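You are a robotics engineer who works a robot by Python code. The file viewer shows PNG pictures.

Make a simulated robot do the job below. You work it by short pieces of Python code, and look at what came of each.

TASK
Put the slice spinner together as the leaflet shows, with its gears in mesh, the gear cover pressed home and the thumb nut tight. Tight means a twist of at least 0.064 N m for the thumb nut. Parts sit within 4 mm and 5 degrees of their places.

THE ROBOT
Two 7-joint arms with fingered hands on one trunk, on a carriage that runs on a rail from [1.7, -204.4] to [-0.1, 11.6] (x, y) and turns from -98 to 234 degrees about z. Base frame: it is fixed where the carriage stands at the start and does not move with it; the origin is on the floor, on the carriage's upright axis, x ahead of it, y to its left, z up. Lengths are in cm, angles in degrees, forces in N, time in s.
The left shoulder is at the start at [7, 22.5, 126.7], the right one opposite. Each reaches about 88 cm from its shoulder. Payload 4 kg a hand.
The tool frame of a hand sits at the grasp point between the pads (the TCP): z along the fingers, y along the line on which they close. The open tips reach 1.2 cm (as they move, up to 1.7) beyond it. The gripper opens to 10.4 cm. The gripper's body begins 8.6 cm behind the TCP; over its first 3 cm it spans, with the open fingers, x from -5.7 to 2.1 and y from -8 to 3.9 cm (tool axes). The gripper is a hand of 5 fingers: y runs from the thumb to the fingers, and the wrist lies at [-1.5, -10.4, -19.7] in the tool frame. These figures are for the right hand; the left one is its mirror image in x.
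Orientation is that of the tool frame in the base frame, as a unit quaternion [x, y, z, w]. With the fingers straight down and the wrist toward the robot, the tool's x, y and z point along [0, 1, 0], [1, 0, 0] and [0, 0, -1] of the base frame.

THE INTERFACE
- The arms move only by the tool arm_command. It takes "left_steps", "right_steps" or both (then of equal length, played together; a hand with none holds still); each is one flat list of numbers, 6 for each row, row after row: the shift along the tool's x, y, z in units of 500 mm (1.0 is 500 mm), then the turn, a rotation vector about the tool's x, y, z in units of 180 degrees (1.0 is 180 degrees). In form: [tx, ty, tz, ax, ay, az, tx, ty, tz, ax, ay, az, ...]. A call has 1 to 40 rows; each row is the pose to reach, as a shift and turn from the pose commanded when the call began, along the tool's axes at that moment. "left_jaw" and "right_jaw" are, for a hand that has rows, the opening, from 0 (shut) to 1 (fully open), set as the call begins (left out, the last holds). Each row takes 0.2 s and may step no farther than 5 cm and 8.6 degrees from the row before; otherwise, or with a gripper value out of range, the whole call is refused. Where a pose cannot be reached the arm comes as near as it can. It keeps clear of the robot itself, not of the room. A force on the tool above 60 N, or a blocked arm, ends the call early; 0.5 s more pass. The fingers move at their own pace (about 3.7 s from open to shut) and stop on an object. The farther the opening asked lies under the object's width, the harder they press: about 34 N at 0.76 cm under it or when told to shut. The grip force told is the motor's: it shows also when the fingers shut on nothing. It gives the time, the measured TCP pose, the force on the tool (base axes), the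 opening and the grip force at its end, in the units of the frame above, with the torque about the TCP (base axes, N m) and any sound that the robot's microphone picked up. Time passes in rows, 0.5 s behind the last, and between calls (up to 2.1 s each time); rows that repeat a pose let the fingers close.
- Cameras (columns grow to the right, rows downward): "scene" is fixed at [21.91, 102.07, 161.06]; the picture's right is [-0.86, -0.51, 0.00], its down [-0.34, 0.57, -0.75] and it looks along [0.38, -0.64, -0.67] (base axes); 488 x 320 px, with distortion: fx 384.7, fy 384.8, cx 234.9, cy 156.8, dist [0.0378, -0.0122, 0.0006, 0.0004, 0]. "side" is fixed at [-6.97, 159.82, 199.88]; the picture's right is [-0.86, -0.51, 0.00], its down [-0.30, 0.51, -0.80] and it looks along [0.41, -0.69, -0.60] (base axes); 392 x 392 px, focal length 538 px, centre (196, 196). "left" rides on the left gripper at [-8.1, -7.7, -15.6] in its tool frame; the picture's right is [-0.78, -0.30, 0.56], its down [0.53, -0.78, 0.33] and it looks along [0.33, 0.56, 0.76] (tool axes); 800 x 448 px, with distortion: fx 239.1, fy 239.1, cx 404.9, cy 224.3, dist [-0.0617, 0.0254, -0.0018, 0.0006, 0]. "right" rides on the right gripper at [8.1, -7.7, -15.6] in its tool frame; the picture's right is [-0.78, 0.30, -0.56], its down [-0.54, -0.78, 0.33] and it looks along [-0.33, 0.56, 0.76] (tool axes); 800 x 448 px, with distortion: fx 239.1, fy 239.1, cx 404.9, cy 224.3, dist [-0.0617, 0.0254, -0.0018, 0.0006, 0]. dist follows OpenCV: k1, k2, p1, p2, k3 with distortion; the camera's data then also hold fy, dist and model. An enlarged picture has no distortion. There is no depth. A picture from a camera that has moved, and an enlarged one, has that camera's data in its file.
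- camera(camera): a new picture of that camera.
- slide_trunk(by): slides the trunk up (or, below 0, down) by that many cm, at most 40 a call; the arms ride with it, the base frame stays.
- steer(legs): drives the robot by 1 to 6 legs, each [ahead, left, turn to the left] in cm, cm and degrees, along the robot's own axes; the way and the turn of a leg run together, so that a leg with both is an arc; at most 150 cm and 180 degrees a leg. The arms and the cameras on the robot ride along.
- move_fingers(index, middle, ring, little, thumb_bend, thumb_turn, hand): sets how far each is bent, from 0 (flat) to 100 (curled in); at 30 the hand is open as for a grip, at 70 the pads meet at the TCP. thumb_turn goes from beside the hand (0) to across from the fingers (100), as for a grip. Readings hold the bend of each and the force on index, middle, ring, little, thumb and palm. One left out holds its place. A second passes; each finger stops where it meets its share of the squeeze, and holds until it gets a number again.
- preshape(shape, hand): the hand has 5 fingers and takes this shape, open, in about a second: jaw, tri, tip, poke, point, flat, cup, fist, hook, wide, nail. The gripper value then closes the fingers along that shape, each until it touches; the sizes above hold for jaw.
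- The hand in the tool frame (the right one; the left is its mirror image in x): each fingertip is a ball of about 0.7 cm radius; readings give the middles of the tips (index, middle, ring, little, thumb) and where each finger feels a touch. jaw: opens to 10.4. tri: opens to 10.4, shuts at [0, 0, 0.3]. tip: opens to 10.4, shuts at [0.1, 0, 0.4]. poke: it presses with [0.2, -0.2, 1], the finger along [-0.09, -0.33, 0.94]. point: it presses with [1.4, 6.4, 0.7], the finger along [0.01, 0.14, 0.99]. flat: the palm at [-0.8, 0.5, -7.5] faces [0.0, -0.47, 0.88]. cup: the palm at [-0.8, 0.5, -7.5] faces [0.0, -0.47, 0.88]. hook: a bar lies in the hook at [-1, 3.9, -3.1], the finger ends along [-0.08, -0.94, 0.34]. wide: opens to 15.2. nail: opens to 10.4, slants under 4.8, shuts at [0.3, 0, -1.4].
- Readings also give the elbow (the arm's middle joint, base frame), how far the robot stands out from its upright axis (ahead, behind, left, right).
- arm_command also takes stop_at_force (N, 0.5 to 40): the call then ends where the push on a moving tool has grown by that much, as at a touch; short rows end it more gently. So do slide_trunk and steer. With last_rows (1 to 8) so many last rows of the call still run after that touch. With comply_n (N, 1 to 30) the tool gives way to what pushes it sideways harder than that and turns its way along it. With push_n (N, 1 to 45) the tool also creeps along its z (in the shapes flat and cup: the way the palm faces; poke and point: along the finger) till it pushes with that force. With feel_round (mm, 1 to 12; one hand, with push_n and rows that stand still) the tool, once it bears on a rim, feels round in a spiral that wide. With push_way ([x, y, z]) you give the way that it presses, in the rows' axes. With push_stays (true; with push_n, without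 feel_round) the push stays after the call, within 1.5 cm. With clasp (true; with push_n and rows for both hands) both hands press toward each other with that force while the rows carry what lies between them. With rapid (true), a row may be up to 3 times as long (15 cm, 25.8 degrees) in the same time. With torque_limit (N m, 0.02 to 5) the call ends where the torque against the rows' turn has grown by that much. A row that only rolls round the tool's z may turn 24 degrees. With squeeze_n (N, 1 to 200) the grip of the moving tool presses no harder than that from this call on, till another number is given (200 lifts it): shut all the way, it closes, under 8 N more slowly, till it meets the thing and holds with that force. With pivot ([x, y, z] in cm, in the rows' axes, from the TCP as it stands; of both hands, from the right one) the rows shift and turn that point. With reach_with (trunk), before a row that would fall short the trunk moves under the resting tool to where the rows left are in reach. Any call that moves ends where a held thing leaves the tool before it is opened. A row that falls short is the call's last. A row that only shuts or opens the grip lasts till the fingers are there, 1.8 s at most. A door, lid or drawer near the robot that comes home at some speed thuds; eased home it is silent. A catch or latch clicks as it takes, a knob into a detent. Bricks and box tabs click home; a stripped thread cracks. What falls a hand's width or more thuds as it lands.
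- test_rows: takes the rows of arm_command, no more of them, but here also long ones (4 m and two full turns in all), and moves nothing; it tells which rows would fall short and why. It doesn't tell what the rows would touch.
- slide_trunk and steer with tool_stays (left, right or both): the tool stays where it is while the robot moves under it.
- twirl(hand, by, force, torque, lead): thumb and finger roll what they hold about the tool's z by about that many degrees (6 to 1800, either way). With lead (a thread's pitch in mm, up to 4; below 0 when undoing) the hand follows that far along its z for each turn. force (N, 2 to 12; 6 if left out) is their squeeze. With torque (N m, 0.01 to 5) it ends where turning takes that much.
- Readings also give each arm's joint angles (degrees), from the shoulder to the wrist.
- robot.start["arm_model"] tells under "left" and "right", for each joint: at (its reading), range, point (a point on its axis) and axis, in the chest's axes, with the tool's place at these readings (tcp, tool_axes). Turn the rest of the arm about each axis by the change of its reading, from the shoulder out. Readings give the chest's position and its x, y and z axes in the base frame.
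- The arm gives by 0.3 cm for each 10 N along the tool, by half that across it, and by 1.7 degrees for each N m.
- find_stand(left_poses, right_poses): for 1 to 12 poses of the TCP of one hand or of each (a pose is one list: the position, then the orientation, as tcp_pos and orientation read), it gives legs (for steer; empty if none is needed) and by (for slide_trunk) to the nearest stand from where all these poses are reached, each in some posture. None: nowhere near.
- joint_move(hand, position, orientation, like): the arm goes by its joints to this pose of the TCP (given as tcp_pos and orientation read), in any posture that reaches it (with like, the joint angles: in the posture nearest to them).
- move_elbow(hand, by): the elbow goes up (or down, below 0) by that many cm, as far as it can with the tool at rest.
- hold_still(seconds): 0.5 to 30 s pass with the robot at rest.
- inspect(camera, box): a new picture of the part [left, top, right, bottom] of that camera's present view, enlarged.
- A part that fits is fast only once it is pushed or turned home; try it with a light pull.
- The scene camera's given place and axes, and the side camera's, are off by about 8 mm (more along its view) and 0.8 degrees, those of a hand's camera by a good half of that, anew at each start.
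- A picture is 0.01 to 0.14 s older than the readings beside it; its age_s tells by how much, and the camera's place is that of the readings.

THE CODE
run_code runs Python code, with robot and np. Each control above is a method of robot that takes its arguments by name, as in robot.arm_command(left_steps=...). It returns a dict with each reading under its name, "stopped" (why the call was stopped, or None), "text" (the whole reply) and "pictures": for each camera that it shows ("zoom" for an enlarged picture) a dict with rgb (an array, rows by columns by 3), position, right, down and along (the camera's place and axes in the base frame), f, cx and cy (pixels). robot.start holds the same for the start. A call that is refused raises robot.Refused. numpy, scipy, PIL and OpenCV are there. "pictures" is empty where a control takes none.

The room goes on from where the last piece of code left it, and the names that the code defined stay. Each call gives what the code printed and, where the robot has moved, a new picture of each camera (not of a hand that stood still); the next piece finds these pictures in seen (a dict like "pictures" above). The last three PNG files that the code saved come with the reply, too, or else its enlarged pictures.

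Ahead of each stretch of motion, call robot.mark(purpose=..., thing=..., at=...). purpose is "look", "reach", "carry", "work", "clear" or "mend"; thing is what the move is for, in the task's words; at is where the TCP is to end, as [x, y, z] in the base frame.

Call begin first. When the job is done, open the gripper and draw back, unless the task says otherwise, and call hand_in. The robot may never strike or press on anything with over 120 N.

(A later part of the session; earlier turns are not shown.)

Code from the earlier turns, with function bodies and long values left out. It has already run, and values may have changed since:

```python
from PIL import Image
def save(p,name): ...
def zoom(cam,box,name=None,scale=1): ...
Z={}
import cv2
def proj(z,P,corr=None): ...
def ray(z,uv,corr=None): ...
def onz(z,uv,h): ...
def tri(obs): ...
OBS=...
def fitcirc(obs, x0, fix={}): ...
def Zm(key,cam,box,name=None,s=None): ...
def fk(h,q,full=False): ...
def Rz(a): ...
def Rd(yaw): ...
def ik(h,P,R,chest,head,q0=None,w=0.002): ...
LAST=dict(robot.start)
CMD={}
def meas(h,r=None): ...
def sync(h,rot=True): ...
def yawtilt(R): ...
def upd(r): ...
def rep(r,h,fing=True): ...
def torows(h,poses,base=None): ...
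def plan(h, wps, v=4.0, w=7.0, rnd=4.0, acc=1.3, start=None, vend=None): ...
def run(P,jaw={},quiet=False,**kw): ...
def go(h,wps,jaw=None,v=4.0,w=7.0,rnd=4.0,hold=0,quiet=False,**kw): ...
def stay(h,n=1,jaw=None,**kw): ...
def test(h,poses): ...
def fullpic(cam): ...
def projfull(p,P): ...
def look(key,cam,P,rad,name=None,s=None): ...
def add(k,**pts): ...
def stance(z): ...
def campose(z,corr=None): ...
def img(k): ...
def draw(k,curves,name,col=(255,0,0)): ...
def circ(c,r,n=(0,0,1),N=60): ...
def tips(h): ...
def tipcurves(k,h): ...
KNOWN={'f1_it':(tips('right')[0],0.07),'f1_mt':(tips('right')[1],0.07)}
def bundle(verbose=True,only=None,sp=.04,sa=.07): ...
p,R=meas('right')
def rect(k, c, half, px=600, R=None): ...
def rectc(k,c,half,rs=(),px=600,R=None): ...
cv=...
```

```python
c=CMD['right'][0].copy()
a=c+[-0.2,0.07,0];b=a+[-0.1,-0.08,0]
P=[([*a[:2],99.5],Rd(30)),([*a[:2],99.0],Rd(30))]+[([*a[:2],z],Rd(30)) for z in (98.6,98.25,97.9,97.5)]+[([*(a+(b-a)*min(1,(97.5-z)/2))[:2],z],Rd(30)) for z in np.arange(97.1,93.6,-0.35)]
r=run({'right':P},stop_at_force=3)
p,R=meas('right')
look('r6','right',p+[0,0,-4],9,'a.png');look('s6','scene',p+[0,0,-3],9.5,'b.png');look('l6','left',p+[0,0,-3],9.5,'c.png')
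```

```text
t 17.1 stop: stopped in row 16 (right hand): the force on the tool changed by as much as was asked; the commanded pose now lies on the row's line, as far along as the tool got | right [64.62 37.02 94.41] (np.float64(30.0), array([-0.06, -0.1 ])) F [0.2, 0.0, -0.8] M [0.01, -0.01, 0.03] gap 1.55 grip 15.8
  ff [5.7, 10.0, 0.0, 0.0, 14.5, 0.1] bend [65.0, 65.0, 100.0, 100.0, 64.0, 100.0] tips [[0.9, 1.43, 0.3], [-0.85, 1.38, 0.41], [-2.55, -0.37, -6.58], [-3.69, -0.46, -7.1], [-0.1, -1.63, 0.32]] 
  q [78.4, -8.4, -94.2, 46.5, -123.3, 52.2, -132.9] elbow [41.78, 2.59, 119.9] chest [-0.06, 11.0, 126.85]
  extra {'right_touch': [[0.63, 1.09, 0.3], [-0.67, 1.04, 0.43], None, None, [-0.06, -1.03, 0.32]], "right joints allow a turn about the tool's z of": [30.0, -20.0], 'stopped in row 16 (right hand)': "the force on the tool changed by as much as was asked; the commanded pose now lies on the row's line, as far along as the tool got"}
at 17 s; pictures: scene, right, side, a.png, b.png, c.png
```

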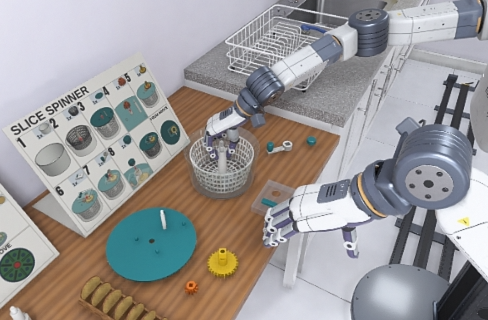

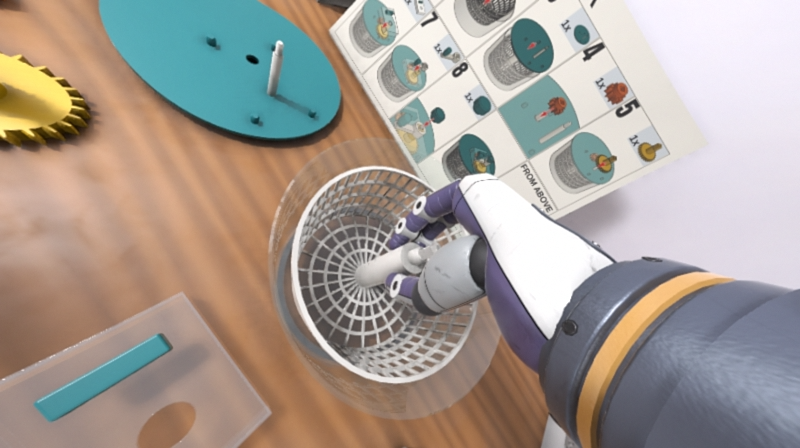

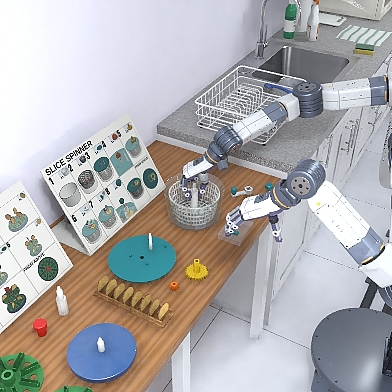

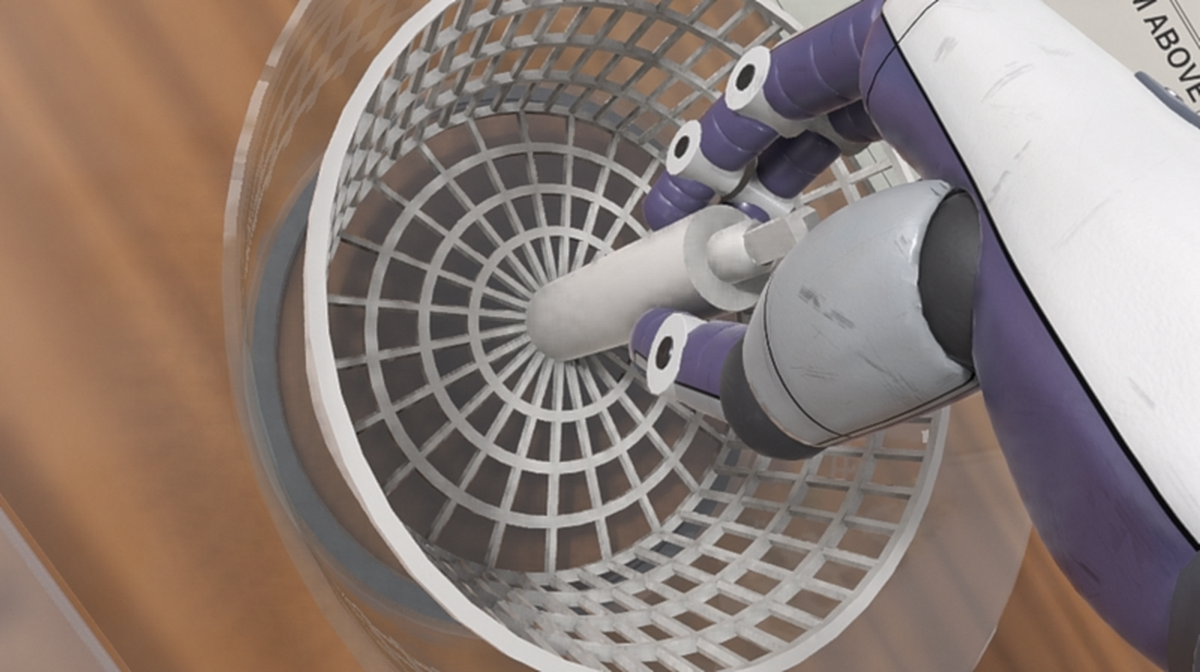

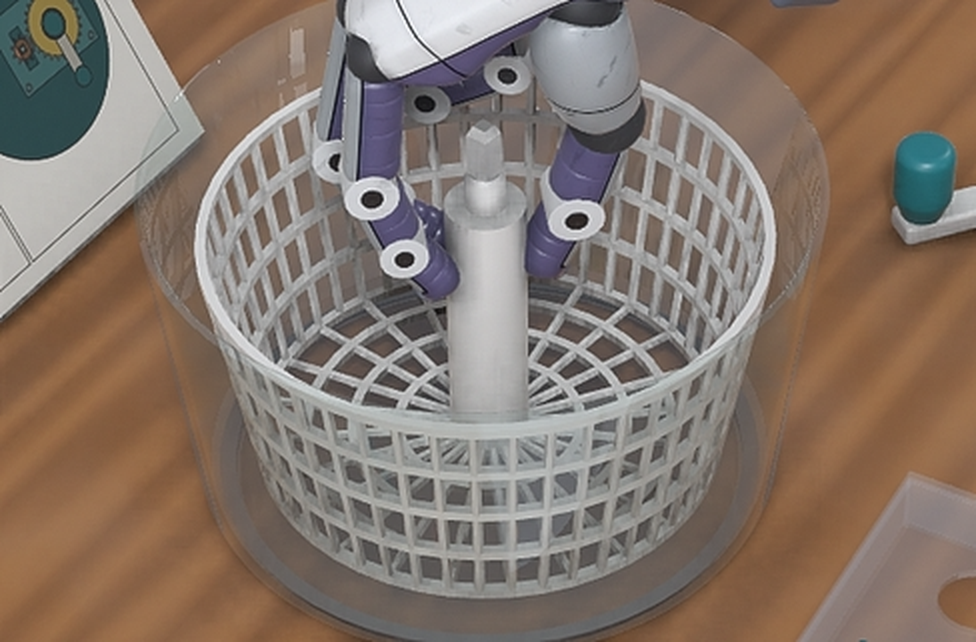

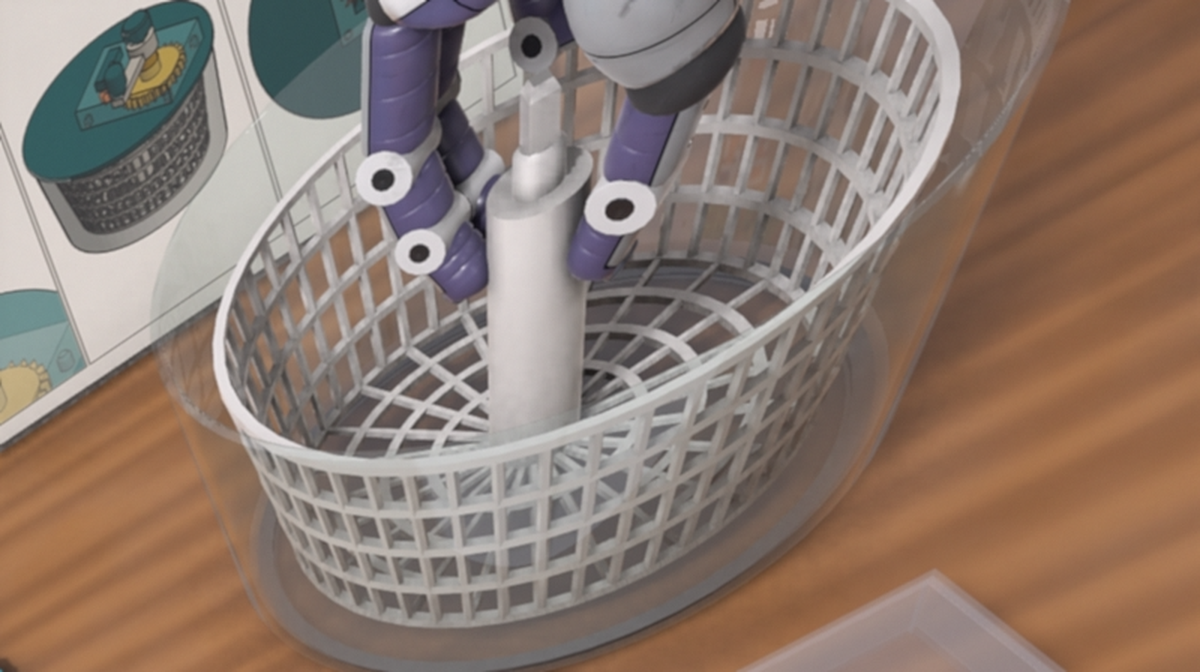

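```python
def campred(h,P,R):
    sg=1 if h=='right' else -1
    z0=robot.start['pictures'][h];p0,R0_=meas(h,robot.start);T=R@R0_.T
    return dict({k:v for k,v in z0.items() if k!='rgb'},position=np.array(P)+T@(z0['position']-p0),right=T@z0['right'],down=T@z0['down'],along=T@z0['along'],cam=h,s=1)
for P_,yw in [([60,9,101],45),([60,9,103],40),([58,9,103],35)]:
    print(P_,yw,projfull(campred('right',P_,Rd(yw)),[[64.75,37.1,98],[62.3,33.3,104],[64.75,37.1,102]]).tolist(),ik('right',P_,Rd(yw),LAST['chest position'],10,LAST['right_joint angles']))
test('right',[([64.7,37,103],Rd(30)),([58,9,103],Rd(38))])
test('left',[([66.9,59.9,98],Rd(80)),([66.9,59.9,91],Rd(80)),([66.9,59.9,106],Rd(80)),([62.3,33.3,106],Rd(50)),([62.3,33.3,101],Rd(50))])
q=LAST['left_joint angles']
for P_,yw in [([50,62,105],45),([66.9,59.9,98],80),([66.9,59.9,91],80),([66.9,59.9,106],80),([62.3,33.3,106],50),([62.3,33.3,101],50)]:
    q,e,el=ik('left',P_,Rd(yw),LAST['chest position'],10,q);print(np.round(q),round(e,2),el)
```

```text
[60, 9, 101] 45 [[342.2089130826415, 43.9786630922637], [352.6911797017579, 11.302764270210417], [354.94566735193564, 11.829364081425638]] (array([  84.16,   45.31,  -92.73,  102.1 , -112.59,   50.52, -150.91]), np.float64(0.0008505657660720113), array([ 39.5 , -27.99, 124.18]))
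[60, 9, 103] 40 [[317.7027558183415, 50.798132023373284], [324.91105181417936, 22.88473512953732], [327.6201202167813, 19.347080211697772]] (array([  85.89,   45.2 ,  -91.7 ,  103.91, -114.81,   54.66, -143.79]), np.float64(0.0008628283909853247), array([ 39.61, -27.91, 124.97]))
[58, 9, 103] 35 [[312.6779704621239, 46.90152240896401], [322.5589314539317, 20.170714764424616], [322.0724335960464, 14.635633852590814]] (array([  85.87,   45.91,  -92.03,  109.31, -120.48,   58.56, -133.15]), np.float64(0.0009569870014981871), array([ 39.38, -28.27, 124.97]))
every row is in reach
right fingertips at the last pose, as now bent (base frame): [[58.6, 10.6, 102.8], [59.6, 9.1, 102.7], [59.1, 6.7, 109.7], [59.8, 5.7, 110.2], [56.7, 7.9, 102.8]]
left hand would fall short: row 4, 5 (row 4: the arm would meet the other arm; short by 5.6 cm and 6.0 degrees; the last pose is in reach with the trunk moved by 15.0 cm; with reach_with the robot looks for a place from which the rows are in reach)
left fingertips at the last pose, as now bent (base frame): [[66.4, 37.6, 100.5], [65.2, 38.8, 100.4], [63.9, 40.0, 100.8], [62.6, 40.7, 102.7], [58.4, 29.0, 100.6]]
[  34.   37.   -6.  103.   17. -103.   38.] 0.0 [ 16.1   57.23 105.3 ]
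[ 64.  13. -23.  41.  -9. -90.  72.] 0.0 [ 32.02  46.22 113.68]
[ 62.  11. -24.  31. -10. -80.  76.] 0.0 [ 31.98  45.   112.6 ]
[ 69.  13. -23.  44.  -8. -97.  67.] 0.0 [ 32.98  46.85 116.78]
[  61.   10.  -47.   83.   11. -113.   73.] 0.0 [ 31.82  44.08 111.64]
[  56.   11.  -48.   82.    9. -108.   75.] 0.0 [ 30.43  44.18 109.31]
at 17 s; pictures: scene, side
```

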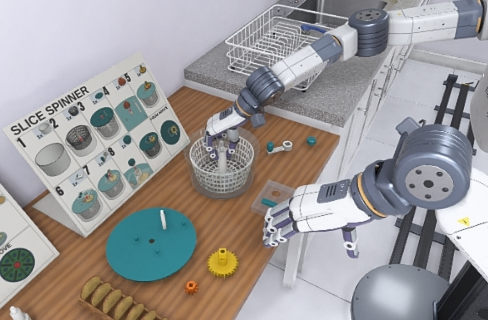

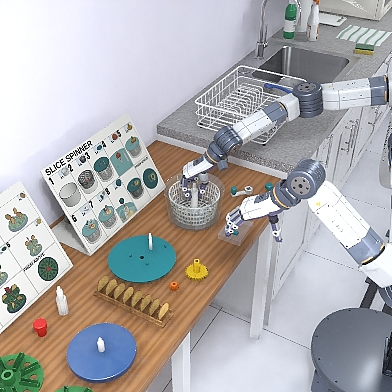

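```python
robot.mark(purpose='clear',thing='basket',at=[60,8,105])
c=CMD['right'][0].copy()
P=[CMD['right']]*3+plan('right',[([*c[:2],104],Rd(30)),([60,8,105],Rd(40))],v=3.5,rnd=3.5)
r=run({'right':P},{'right':0.42})
look('r7','right',[64.75,37.1,97],3,'a.png');look('s7','scene',[64.75,37.1,97],3,'b.png');look('l7','left',[64.75,37.1,97],3,'c.png')
```

```text
t 21.9 stop: None | right [ 59.87   7.96 105.1 ] (np.float64(39.95), array([ 0.1 , -0.05])) F [0.3, -0.2, -0.1] M [0.03, -0.01, -0.02] gap 4.4 grip 0.1
  ff [0.0, 0.0, 0.0, 0.0, 0.1, 0.0] bend [53.0, 53.0, 95.0, 96.0, 53.0, 100.0] tips [[0.88, 2.88, 0.38], [-0.78, 2.93, 0.44], [-2.47, -0.68, -5.6], [-3.73, -0.82, -6.2], [-0.01, -2.99, 0.26]] 
  q [87.7, 46.9, -90.4, 105.1, -112.2, 56.5, -145.4] elbow [38.93, -28.66, 125.78] chest [-0.08, 11.01, 126.86]
  extra {"right joints allow a turn about the tool's z of": [340.0, -10.0]}
at 22 s; pictures: scene, right, side, a.png, b.png, c.png
```

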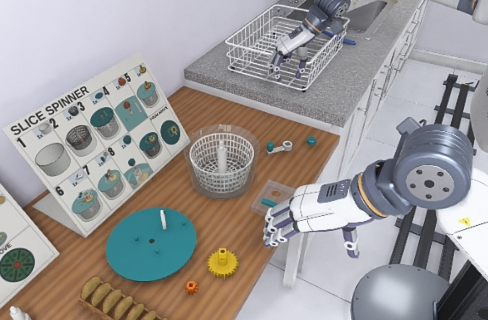

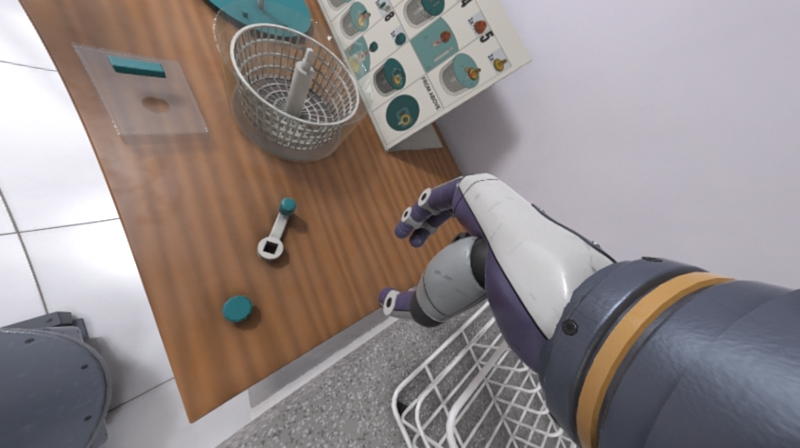

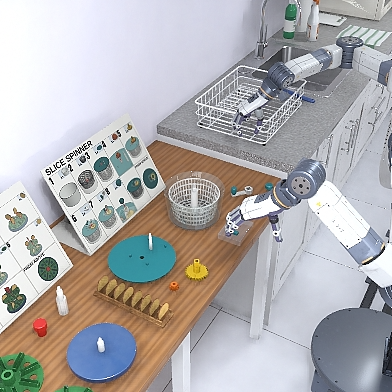

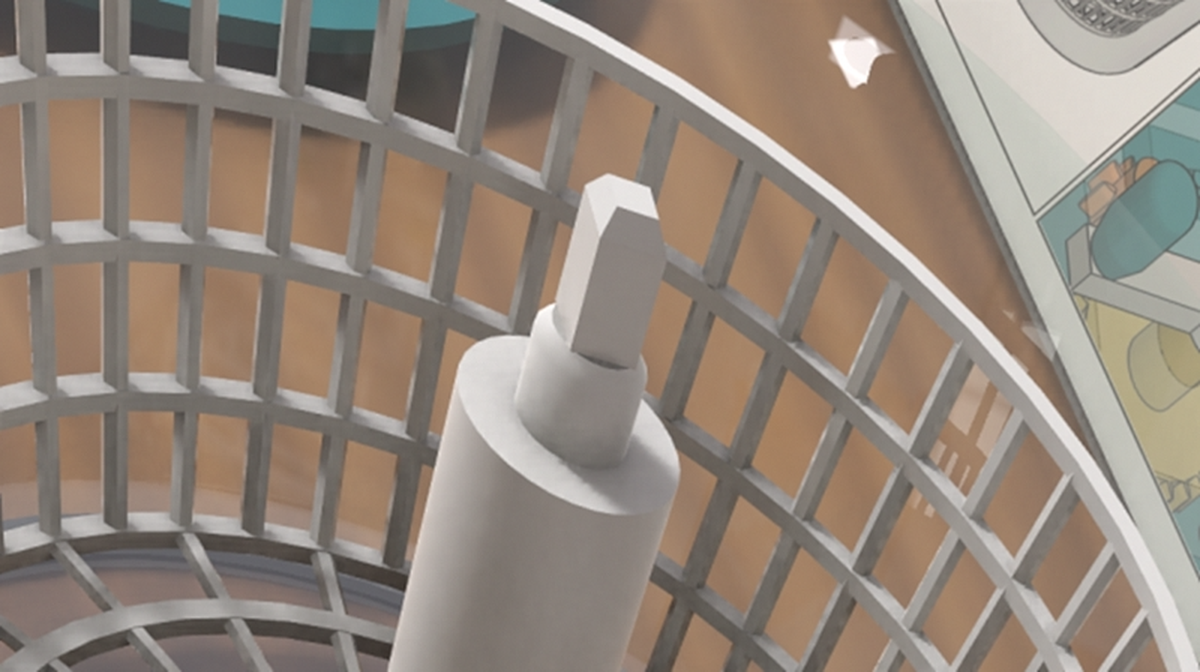

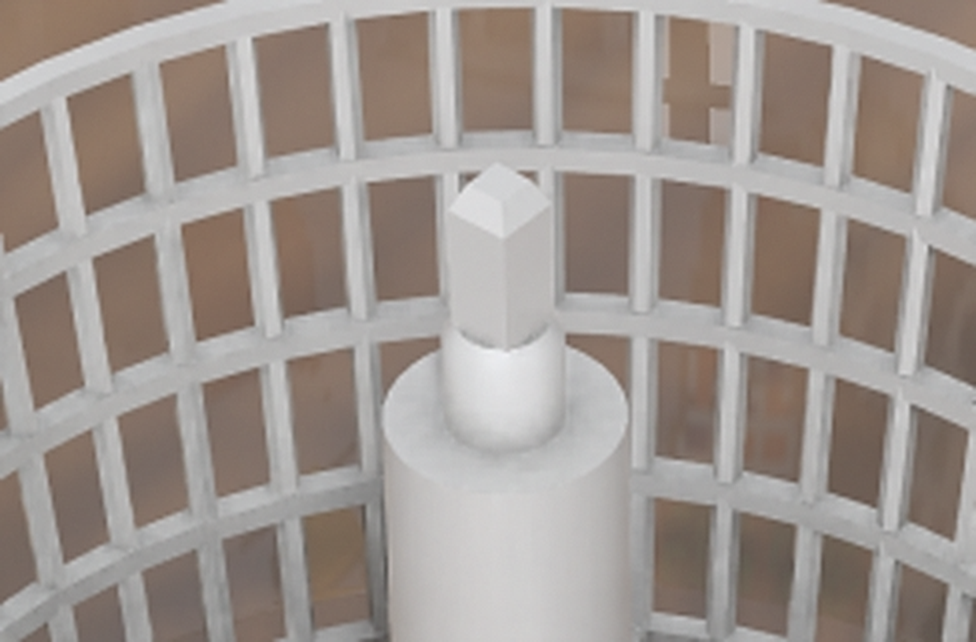

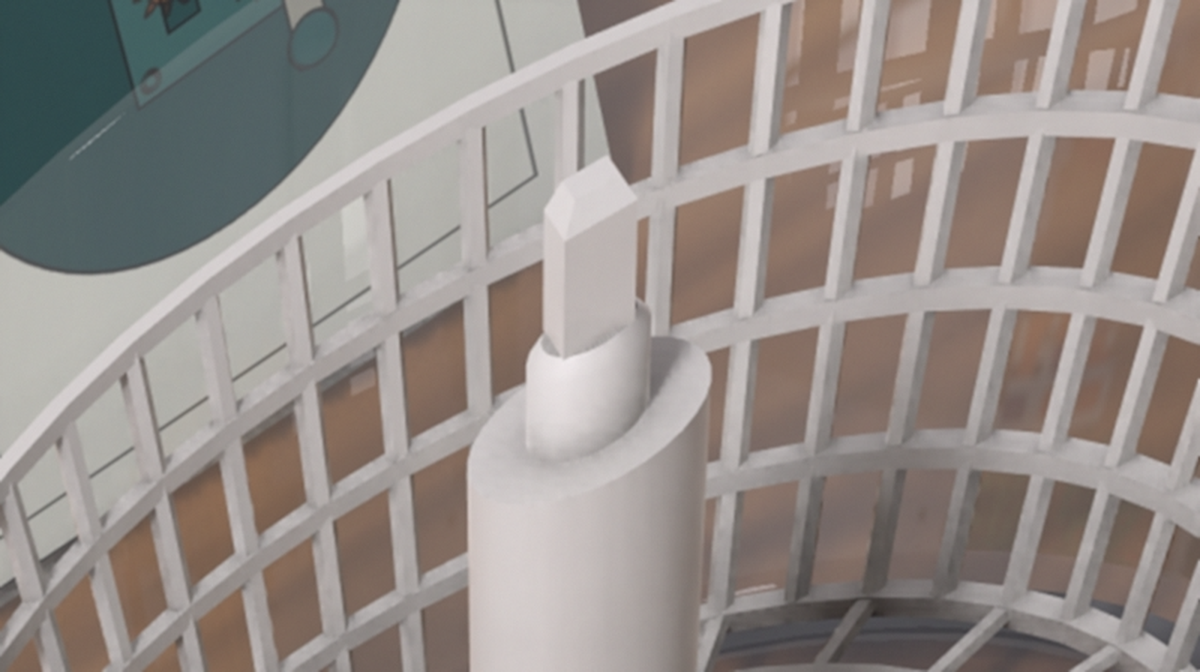

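```python
look('r7_crank','right',[53.5,15.5,87],7,'a.png');look('r7_cov','right',[48.5,38.5,87.8],6.5,'b.png');look('s7_all','scene',[64.75,37.1,92],11,'c.png')
```

```text
at 22 s; pictures: a.png, b.png, c.png
```

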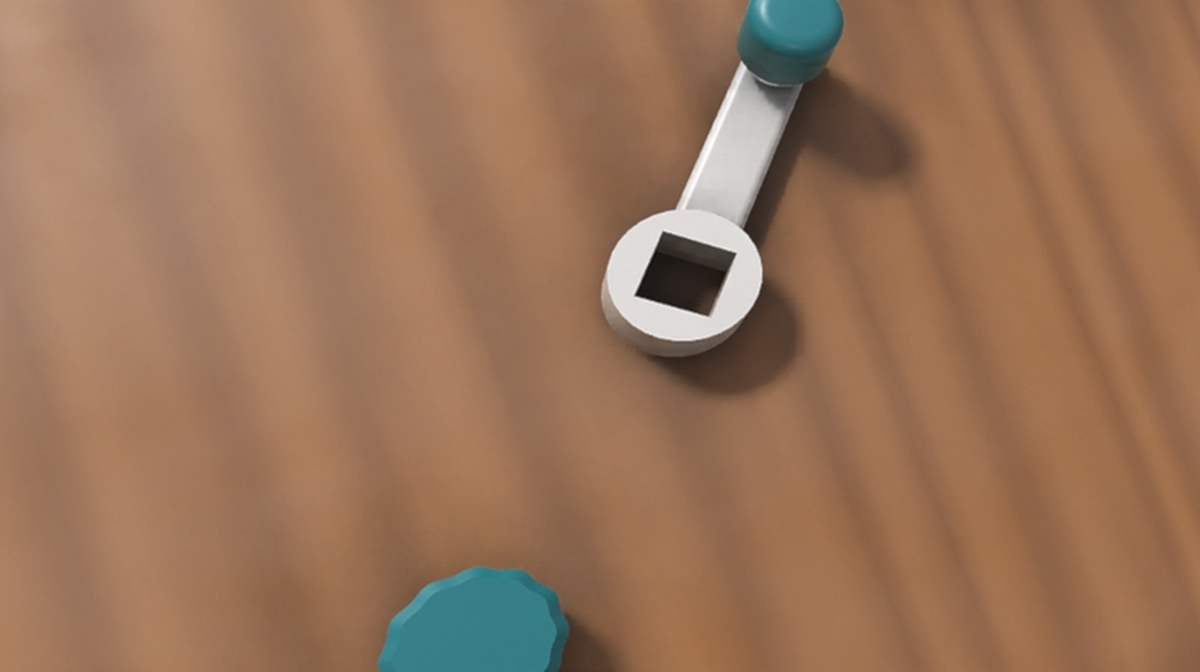

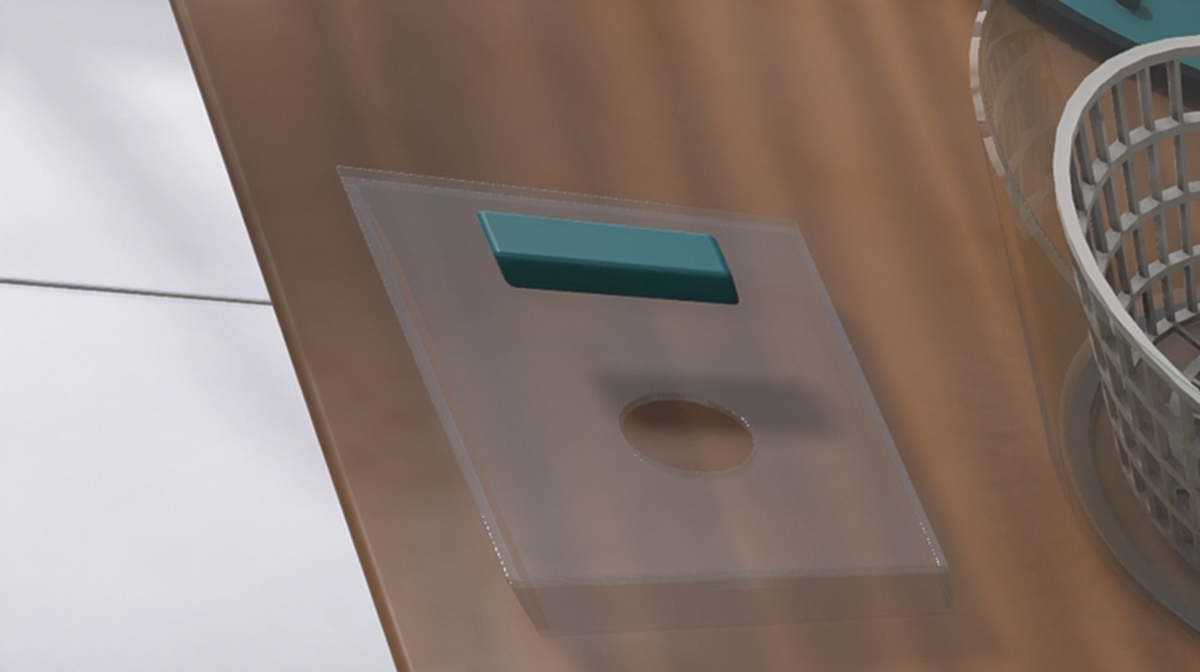

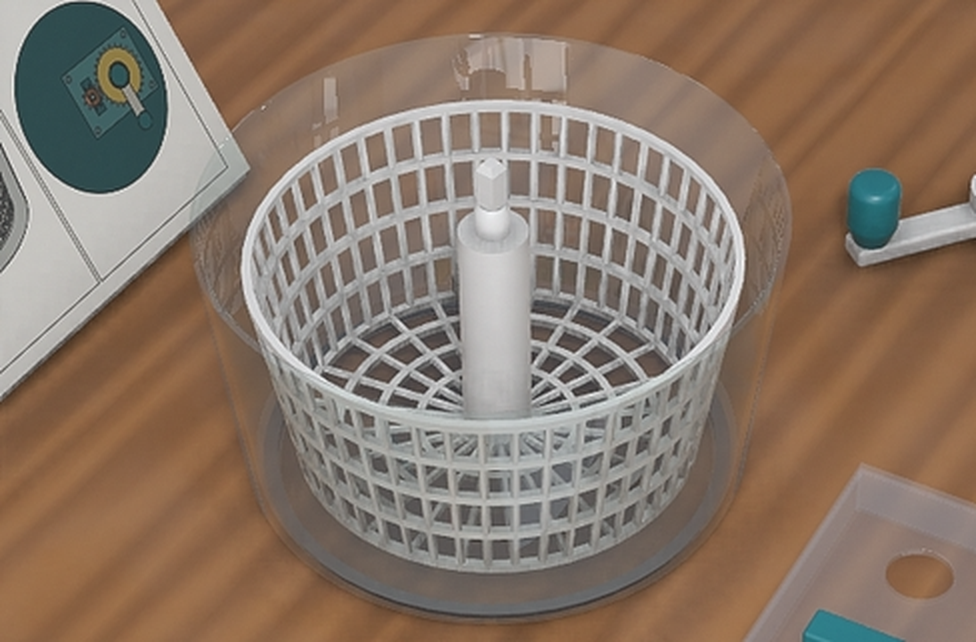

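```python
add('r7_crank',crank_hole=(686,274));add('r7_cov',cov_hole=(687,433),cov_c=(336,165),cov_d=(797,221),cov_a=(949,571),cov_b=(510,585))
add('r7',sh2=(618,191));add('s7',sh2=(500,182));add('l7',sh2=(589,177))
OBS.pop('shaft_top')
bundle(only=['pin_top','sh2','post_top','post_base','lid_hole','crank_hole','nut_top','gear_top','pinion_top'])
print('col top',fitcirc({'r7':[(456,380),(500,336),(680,470),(625,515),(500,462),(560,500)],'s7':[(383,415),(628,412),(505,492),(420,470),(590,471)],'l7':[(468,465),(520,504),(712,372),(600,481),(680,337)]},[65,37,96,1.2]))
robot.mark(purpose='reach',thing='lid',at=[66.9,59.9,91.2])
r=upd(robot.preshape(shape='tri',hand='left'))
CMD['left']=(meas('left')[0],Rd(10.0))
r=go('left',[([65.5,60,100],Rd(80)),([66.87,59.9,95.5],Rd(83))],jaw=0.32,rnd=5,v=3.5,w=6)
look('l8','left',[66.9,59.9,92],6.5,'a.png');look('s8','scene',[66.9,59.9,93],7,'b.png');look('d8','side',[66.9,59.9,93],9,'c.png')
```

```text
cost 87.56529989520006 185
right [ 0.13  0.06 -0.59 -0.31  0.06  0.45] [0.07 0.07 0.08 0.09 0.09 0.09]
left [-0.27  0.15 -0.45 -0.02 -0.03 -0.37] [0.11 0.11 0.1  0.11 0.11 0.09]
scene [-0.73 -0.34  0.56  0.48  0.16  0.06] [0.2  0.2  0.16 0.1  0.1  0.1 ]
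side [ 0.34 -0.01 -0.32 -0.2   0.25 -0.03] [0.33 0.32 0.29 0.1  0.1  0.11]
left [ 24.18  56.14 129.38] [ 0.    0.03  0.02 -0.09 -0.03  0.04]
left [ 24.19  56.12 129.38] [-0.01  0.    0.03 -0.05 -0.07 -0.01]
left [ 24.25  55.99 129.22] [-0.01 -0.02 -0.02  0.05 -0.   -0.04]
left [ 31.84  40.33 129.22] [ 0.02 -0.   -0.04  0.1   0.11 -0.02]
right [ 33.86  31.26 134.37] [-0.03 -0.   -0.   -0.01 -0.06  0.01]
right [ 36.87  14.32 134.35] [ 0.01  0.02  0.03 -0.05 -0.03 -0.06]
right [ 48.62   9.19 120.51] [ 0.07 -0.02 -0.02  0.01  0.1   0.02]
right [ 54.13  40.18 115.46] [ 0.02  0.05 -0.   -0.05  0.08  0.02]
right [ 62.82  19.74 116.02] [-0.06 -0.05 -0.01  0.1  -0.07  0.04]
pin_top [64.76 37.11 90.91] [0.07 0.06 0.08] [1.  0.7 0.4 0.8 0.6 0.4 0.4] 
cov_a [52.45 33.2  87.93] [0.07 0.07 0.08] [2.6 0.3 2.2 1.  0.7 0.3 0.8 3.4] 
crank_hole [54.54 16.2  87.45] [0.07 0.07 0.08] [0.7 0.8 0.7 0.9 2.7 0.4] 
gear_top [49.94 60.82 90.9 ] [0.08 0.08 0.1 ] [0.4 1.  0.3 0.6 0.2 0.5] 
pinion_top [52.5 69.3 87.6] [0.09 0.09 0.1 ] [0.6 0.2 0.8 0.2 0.3 0.3] 
nut_top [49.07 10.62 87.75] [0.07 0.07 0.1 ] [0.7 0.4 2.2] 
post_base [66.9  59.9  87.01] [0.08 0.08 0.09] [0.9 0.3 0.7 0.7 0.9] 
post_top [66.86 59.87 93.31] [0.08 0.08 0.09] [0.4 1.  0.5 0.3 0.1] 
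lid_hole [67.11 64.44 87.09] [0.09 0.08 0.1 ] [0.2 0.6 0.6 0.5 0.6] 
sh2 [64.62 37.2  99.  ] [0.07 0.07 0.08] [1.4 4.7 0.2] 
col top (array([64.72, 37.15, 96.07,  1.2 ]), np.float64(0.06))
t 27.1 stop: None | left [66.8  59.89 95.59] (np.float64(82.89), array([-0.01, -0.11])) F [-0.8, -0.5, -0.4] M [0.01, 0.0, 0.01] gap 3.18 grip 0.0
  ff [0.0, 0.1, 0.0, 0.0, 0.1, 0.0] bend [57.0, 57.0, 95.0, 96.0, 58.0, 100.0] tips [[-0.98, 2.26, 0.42], [0.88, 2.4, 0.32], [2.55, -0.63, -5.5], [3.58, -0.81, -6.14], [-0.07, -2.5, 0.31]] 
  q [66.2, 15.1, -38.2, 35.6, 4.3, -87.4, 80.3] elbow [31.96, 47.45, 115.0] chest [-0.09, 10.98, 126.87]
  extra {"left joints allow a turn about the tool's z of": [110.0, -10.0]}
at 27 s; pictures: scene, left, side, a.png, b.png, c.png
```

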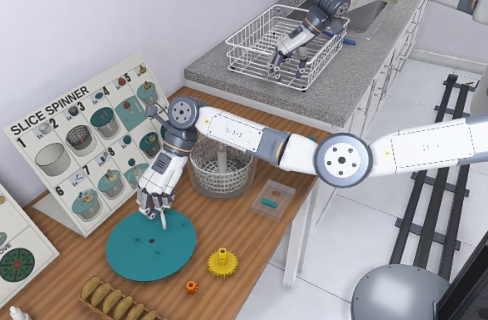

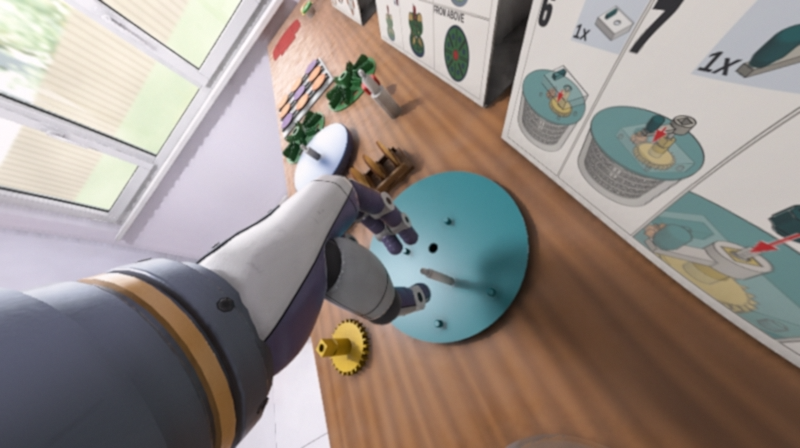

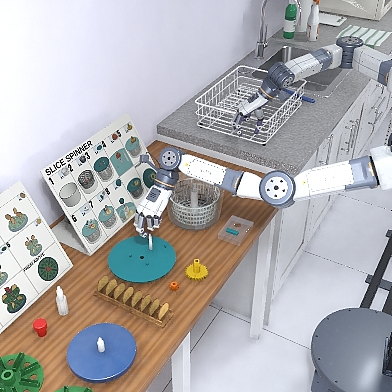

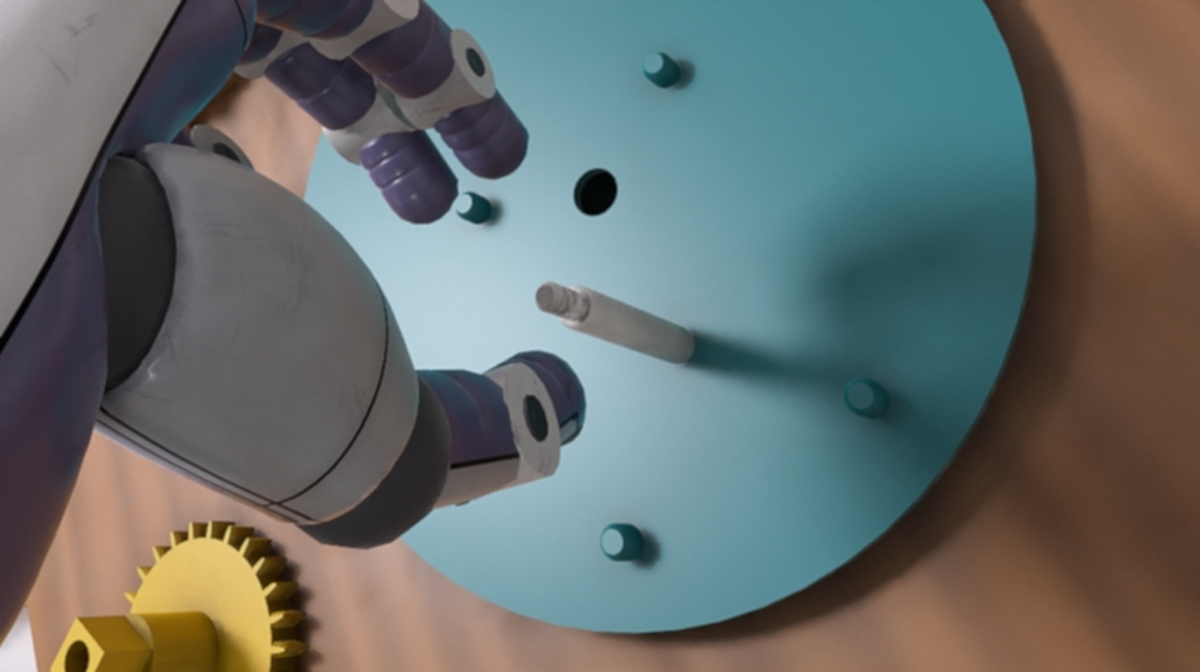

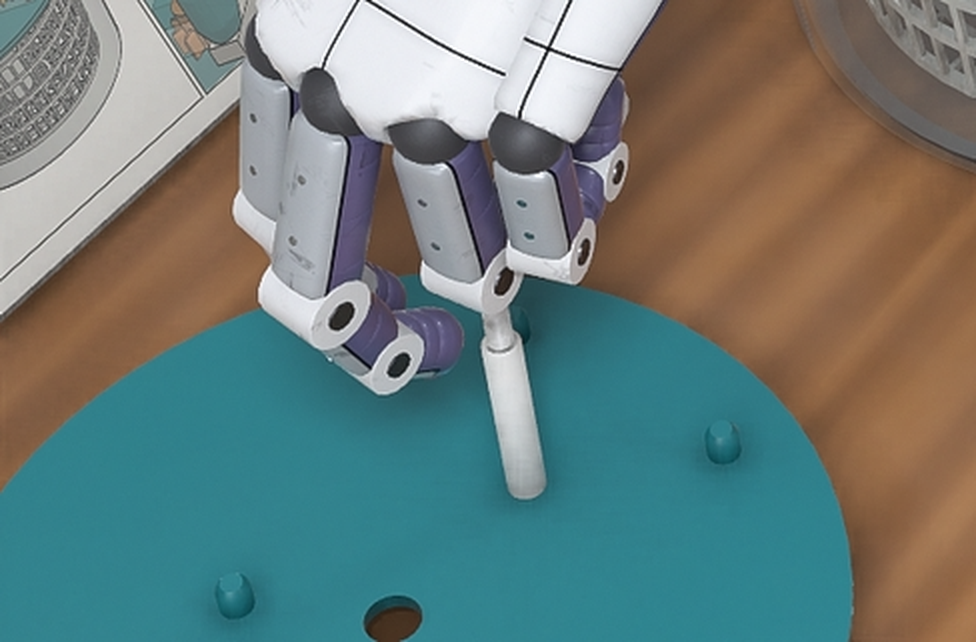

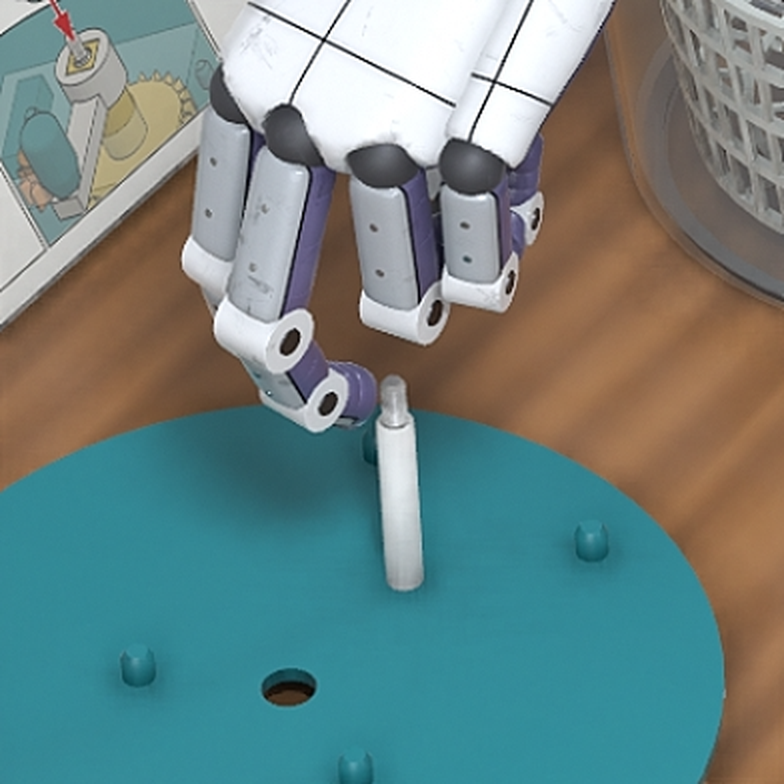

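```python
add('l8',post_top=(547,297),lid_hole=(595,192),peg_a=(860,396),peg_b=(613,542),peg_c=(465,204),peg_d=(653,67),f3_it=(493,143),f3_mt=(422,187))
add('s8',peg_b=(721,428),peg_d=(233,580),f3_mt=(430,341));add('d8',peg_b=(591,527),peg_d=(137,651),peg_c=(355,755),lid_hole=(289,687))
KNOWN['f3_it']=(tips('left')[0],0.08);KNOWN['f3_mt']=(tips('left')[1],0.08)
draw('l8',tipcurves('l8','left'),'a.png')
bundle(only=['pin_top','sh2','post_top','post_base','lid_hole','crank_hole','nut_top','gear_top','pinion_top','peg_a','peg_b','peg_c','peg_d','f3_it','f3_mt','f1_it','f1_mt'],sp=0.06,sa=0.1)
```

```text
cost 90.30283139711568 215
right [ 0.15  0.1  -0.62 -0.27  0.05  0.37] [0.07 0.07 0.07 0.09 0.09 0.09]
left [-0.18  0.24 -0.54 -0.03 -0.04 -0.47] [0.08 0.08 0.07 0.1  0.1  0.08]
scene [-0.65 -0.34  0.55  0.49  0.14 -0.04] [0.16 0.18 0.12 0.09 0.09 0.08]
side [ 0.55  0.03 -0.28 -0.18  0.21 -0.09] [0.3  0.3  0.24 0.09 0.1  0.1 ]
left [ 24.18  56.14 129.38] [-0.01  0.03  0.03 -0.1  -0.05  0.02]
left [ 24.19  56.12 129.38] [-0.02 -0.    0.05 -0.05 -0.08 -0.  ]
left [ 24.25  55.99 129.22] [-0.02 -0.04 -0.02  0.04 -0.01 -0.04]
left [ 31.84  40.33 129.22] [ 0.01 -0.02 -0.03  0.14  0.07 -0.03]
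left [ 73.91  51.44 111.25] [ 0.03  0.05 -0.04 -0.03  0.06 -0.01]
right [ 33.86  31.26 134.37] [-0.03  0.01 -0.   -0.02 -0.04  0.01]
right [ 36.87  14.32 134.35] [ 0.03  0.02  0.05 -0.05 -0.03 -0.05]
right [ 48.62   9.19 120.51] [ 0.08 -0.04 -0.04 -0.01  0.11  0.01]
right [ 54.13  40.18 115.46] [-0.    0.07 -0.01 -0.06  0.05  0.03]
right [ 62.82  19.74 116.02] [-0.08 -0.06 -0.    0.13 -0.07  0.05]
pin_top [64.71 37.08 90.93] [0.05 0.05 0.06] [0.8 0.7 0.8 0.7 0.6 0.5 0.3] 
cov_a [52.41 33.15 87.95] [0.05 0.05 0.07] [2.6 0.3 2.2 0.9 0.6 0.4 0.7 3.4] 
crank_hole [54.53 16.15 87.47] [0.06 0.06 0.07] [0.6 0.9 0.8 0.9 2.9 0.4] 
gear_top [49.86 60.77 90.9 ] [0.05 0.05 0.07] [0.3 0.8 0.1 0.7 0.1 0.4] 
pinion_top [52.41 69.25 87.6 ] [0.05 0.05 0.08] [0.8 0.1 1.2 0.2 0.3 0.2] 
peg_b [63.44 56.75 87.88] [0.04 0.04 0.07] [0.1 1.1 1.3 1.4 0.2 0.5 0.8 0.1] 
nut_top [49.05 10.57 87.79] [0.06 0.07 0.09] [0.7 0.5 2.2] 
post_base [66.83 59.87 87.02] [0.05 0.05 0.07] [0.9 0.4 0.9 0.7 1. ] 
post_top [66.8  59.85 93.31] [0.04 0.04 0.07] [0.2 1.3 0.5 0.1 0.2 0.3] 
lid_hole [67.02 64.41 87.1 ] [0.05 0.05 0.07] [0.6 0.7 0.4 0.6 1.  1.  0.8] 
f1_it [ 75.55  16.81 100.05] [0.05 0.05 0.05] [0.3 1.7 1.5] [ 0.01 -0.   -0.  ]
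f1_mt [ 76.22  15.21 100.15] [0.05 0.05 0.05] [0.1 0.2] [-0.03 -0.04  0.  ]
peg_a [69.86 56.49 87.85] [0.05 0.05 0.08] [0.6 0.5 0.1] 
peg_c [63.87 66.15 87.87] [0.05 0.05 0.07] [0.1 0.9 0.4 0.6 0.8] 
peg_d [70.26 65.86 87.9 ] [0.05 0.05 0.07] [0.5 0.9 1.6 1.7 1.7 1.7] 
sh2 [64.59 37.18 99.02] [0.05 0.05 0.06] [1.2 4.4 0.1] 
f3_it [68.01 62.11 95.25] [0.05 0.07 0.08] [0.4] [-0.04  0.1   0.08]
f3_mt [66.22 62.45 95.13] [0.04 0.05 0.07] [0.7 1.2] [-0.01  0.07 -0.14]
at 27 s; pictures: a.png
```

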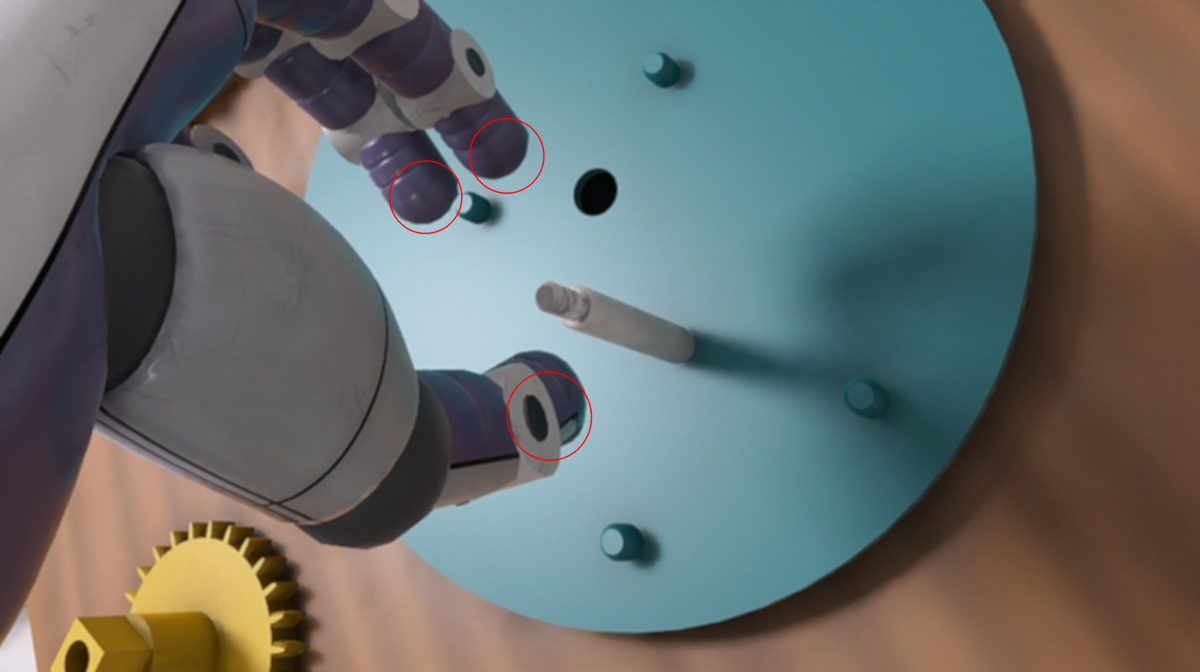

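```python
G=np.array([66.83,59.76,90.9])
r=go('left',[(G,Rd(85))],jaw=0.2,v=2.0)
r=stay('left',1,jaw=0.0,squeeze_n=34)
look('l9','left',G,4.5,'a.png');look('s9','scene',G,6,'b.png')
```

```text
t 28.6 stop: None | left [66.73 59.76 90.96] (np.float64(84.61), array([ 0.11, -0.01])) F [0.1, -0.4, 1.3] M [-0.03, -0.05, 0.01] gap 1.96 grip 0.0
  ff [0.0, 0.0, 0.1, 0.1, 0.0, 0.0] bend [62.0, 62.0, 95.0, 96.0, 63.0, 100.0] tips [[-0.85, 1.71, 0.4], [0.84, 1.66, 0.41], [2.55, -0.63, -5.5], [3.58, -0.81, -6.14], [-0.05, -1.79, 0.36]] 
  q [65.9, 11.7, -38.5, 25.9, 2.5, -80.2, 84.1] elbow [32.75, 45.38, 114.52] chest [-0.09, 10.99, 126.87]
  extra {"left joints allow a turn about the tool's z of": [110.0, 0.0]}
t 30.4 stop: None | left [66.72 59.79 90.91] (np.float64(84.73), array([ 0.22, -0.13])) F [-0.5, -0.2, -0.8] M [-0.06, 0.0, -0.01] gap 0.04 grip 23.7
  ff [2.6, 2.7, 0.1, 0.0, 0.1, 0.1] bend [71.0, 72.0, 99.0, 100.0, 75.0, 100.0] tips [[-0.8, 0.5, 0.29], [1.09, 0.1, 0.13], [2.36, -0.72, -6.1], [3.59, -0.87, -6.72], [-0.03, 0.17, -0.06]] 
  q [65.8, 11.7, -38.5, 25.8, 2.6, -80.2, 84.1] elbow [32.75, 45.38, 114.52] chest [-0.07, 11.0, 126.87]
  extra {'left_mean force': [-0.22, -0.08, 0.09], 'left_touch': [[-0.28, 1.29, -0.92], [0.47, 1.4, -0.69], None, None, None], 'right_mean force': [-0.15, -0.03, -0.02], "left joints allow a turn about the tool's z of": [110.0, 0.0]}
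at 30 s; pictures: scene, left, side, a.png, b.png
```

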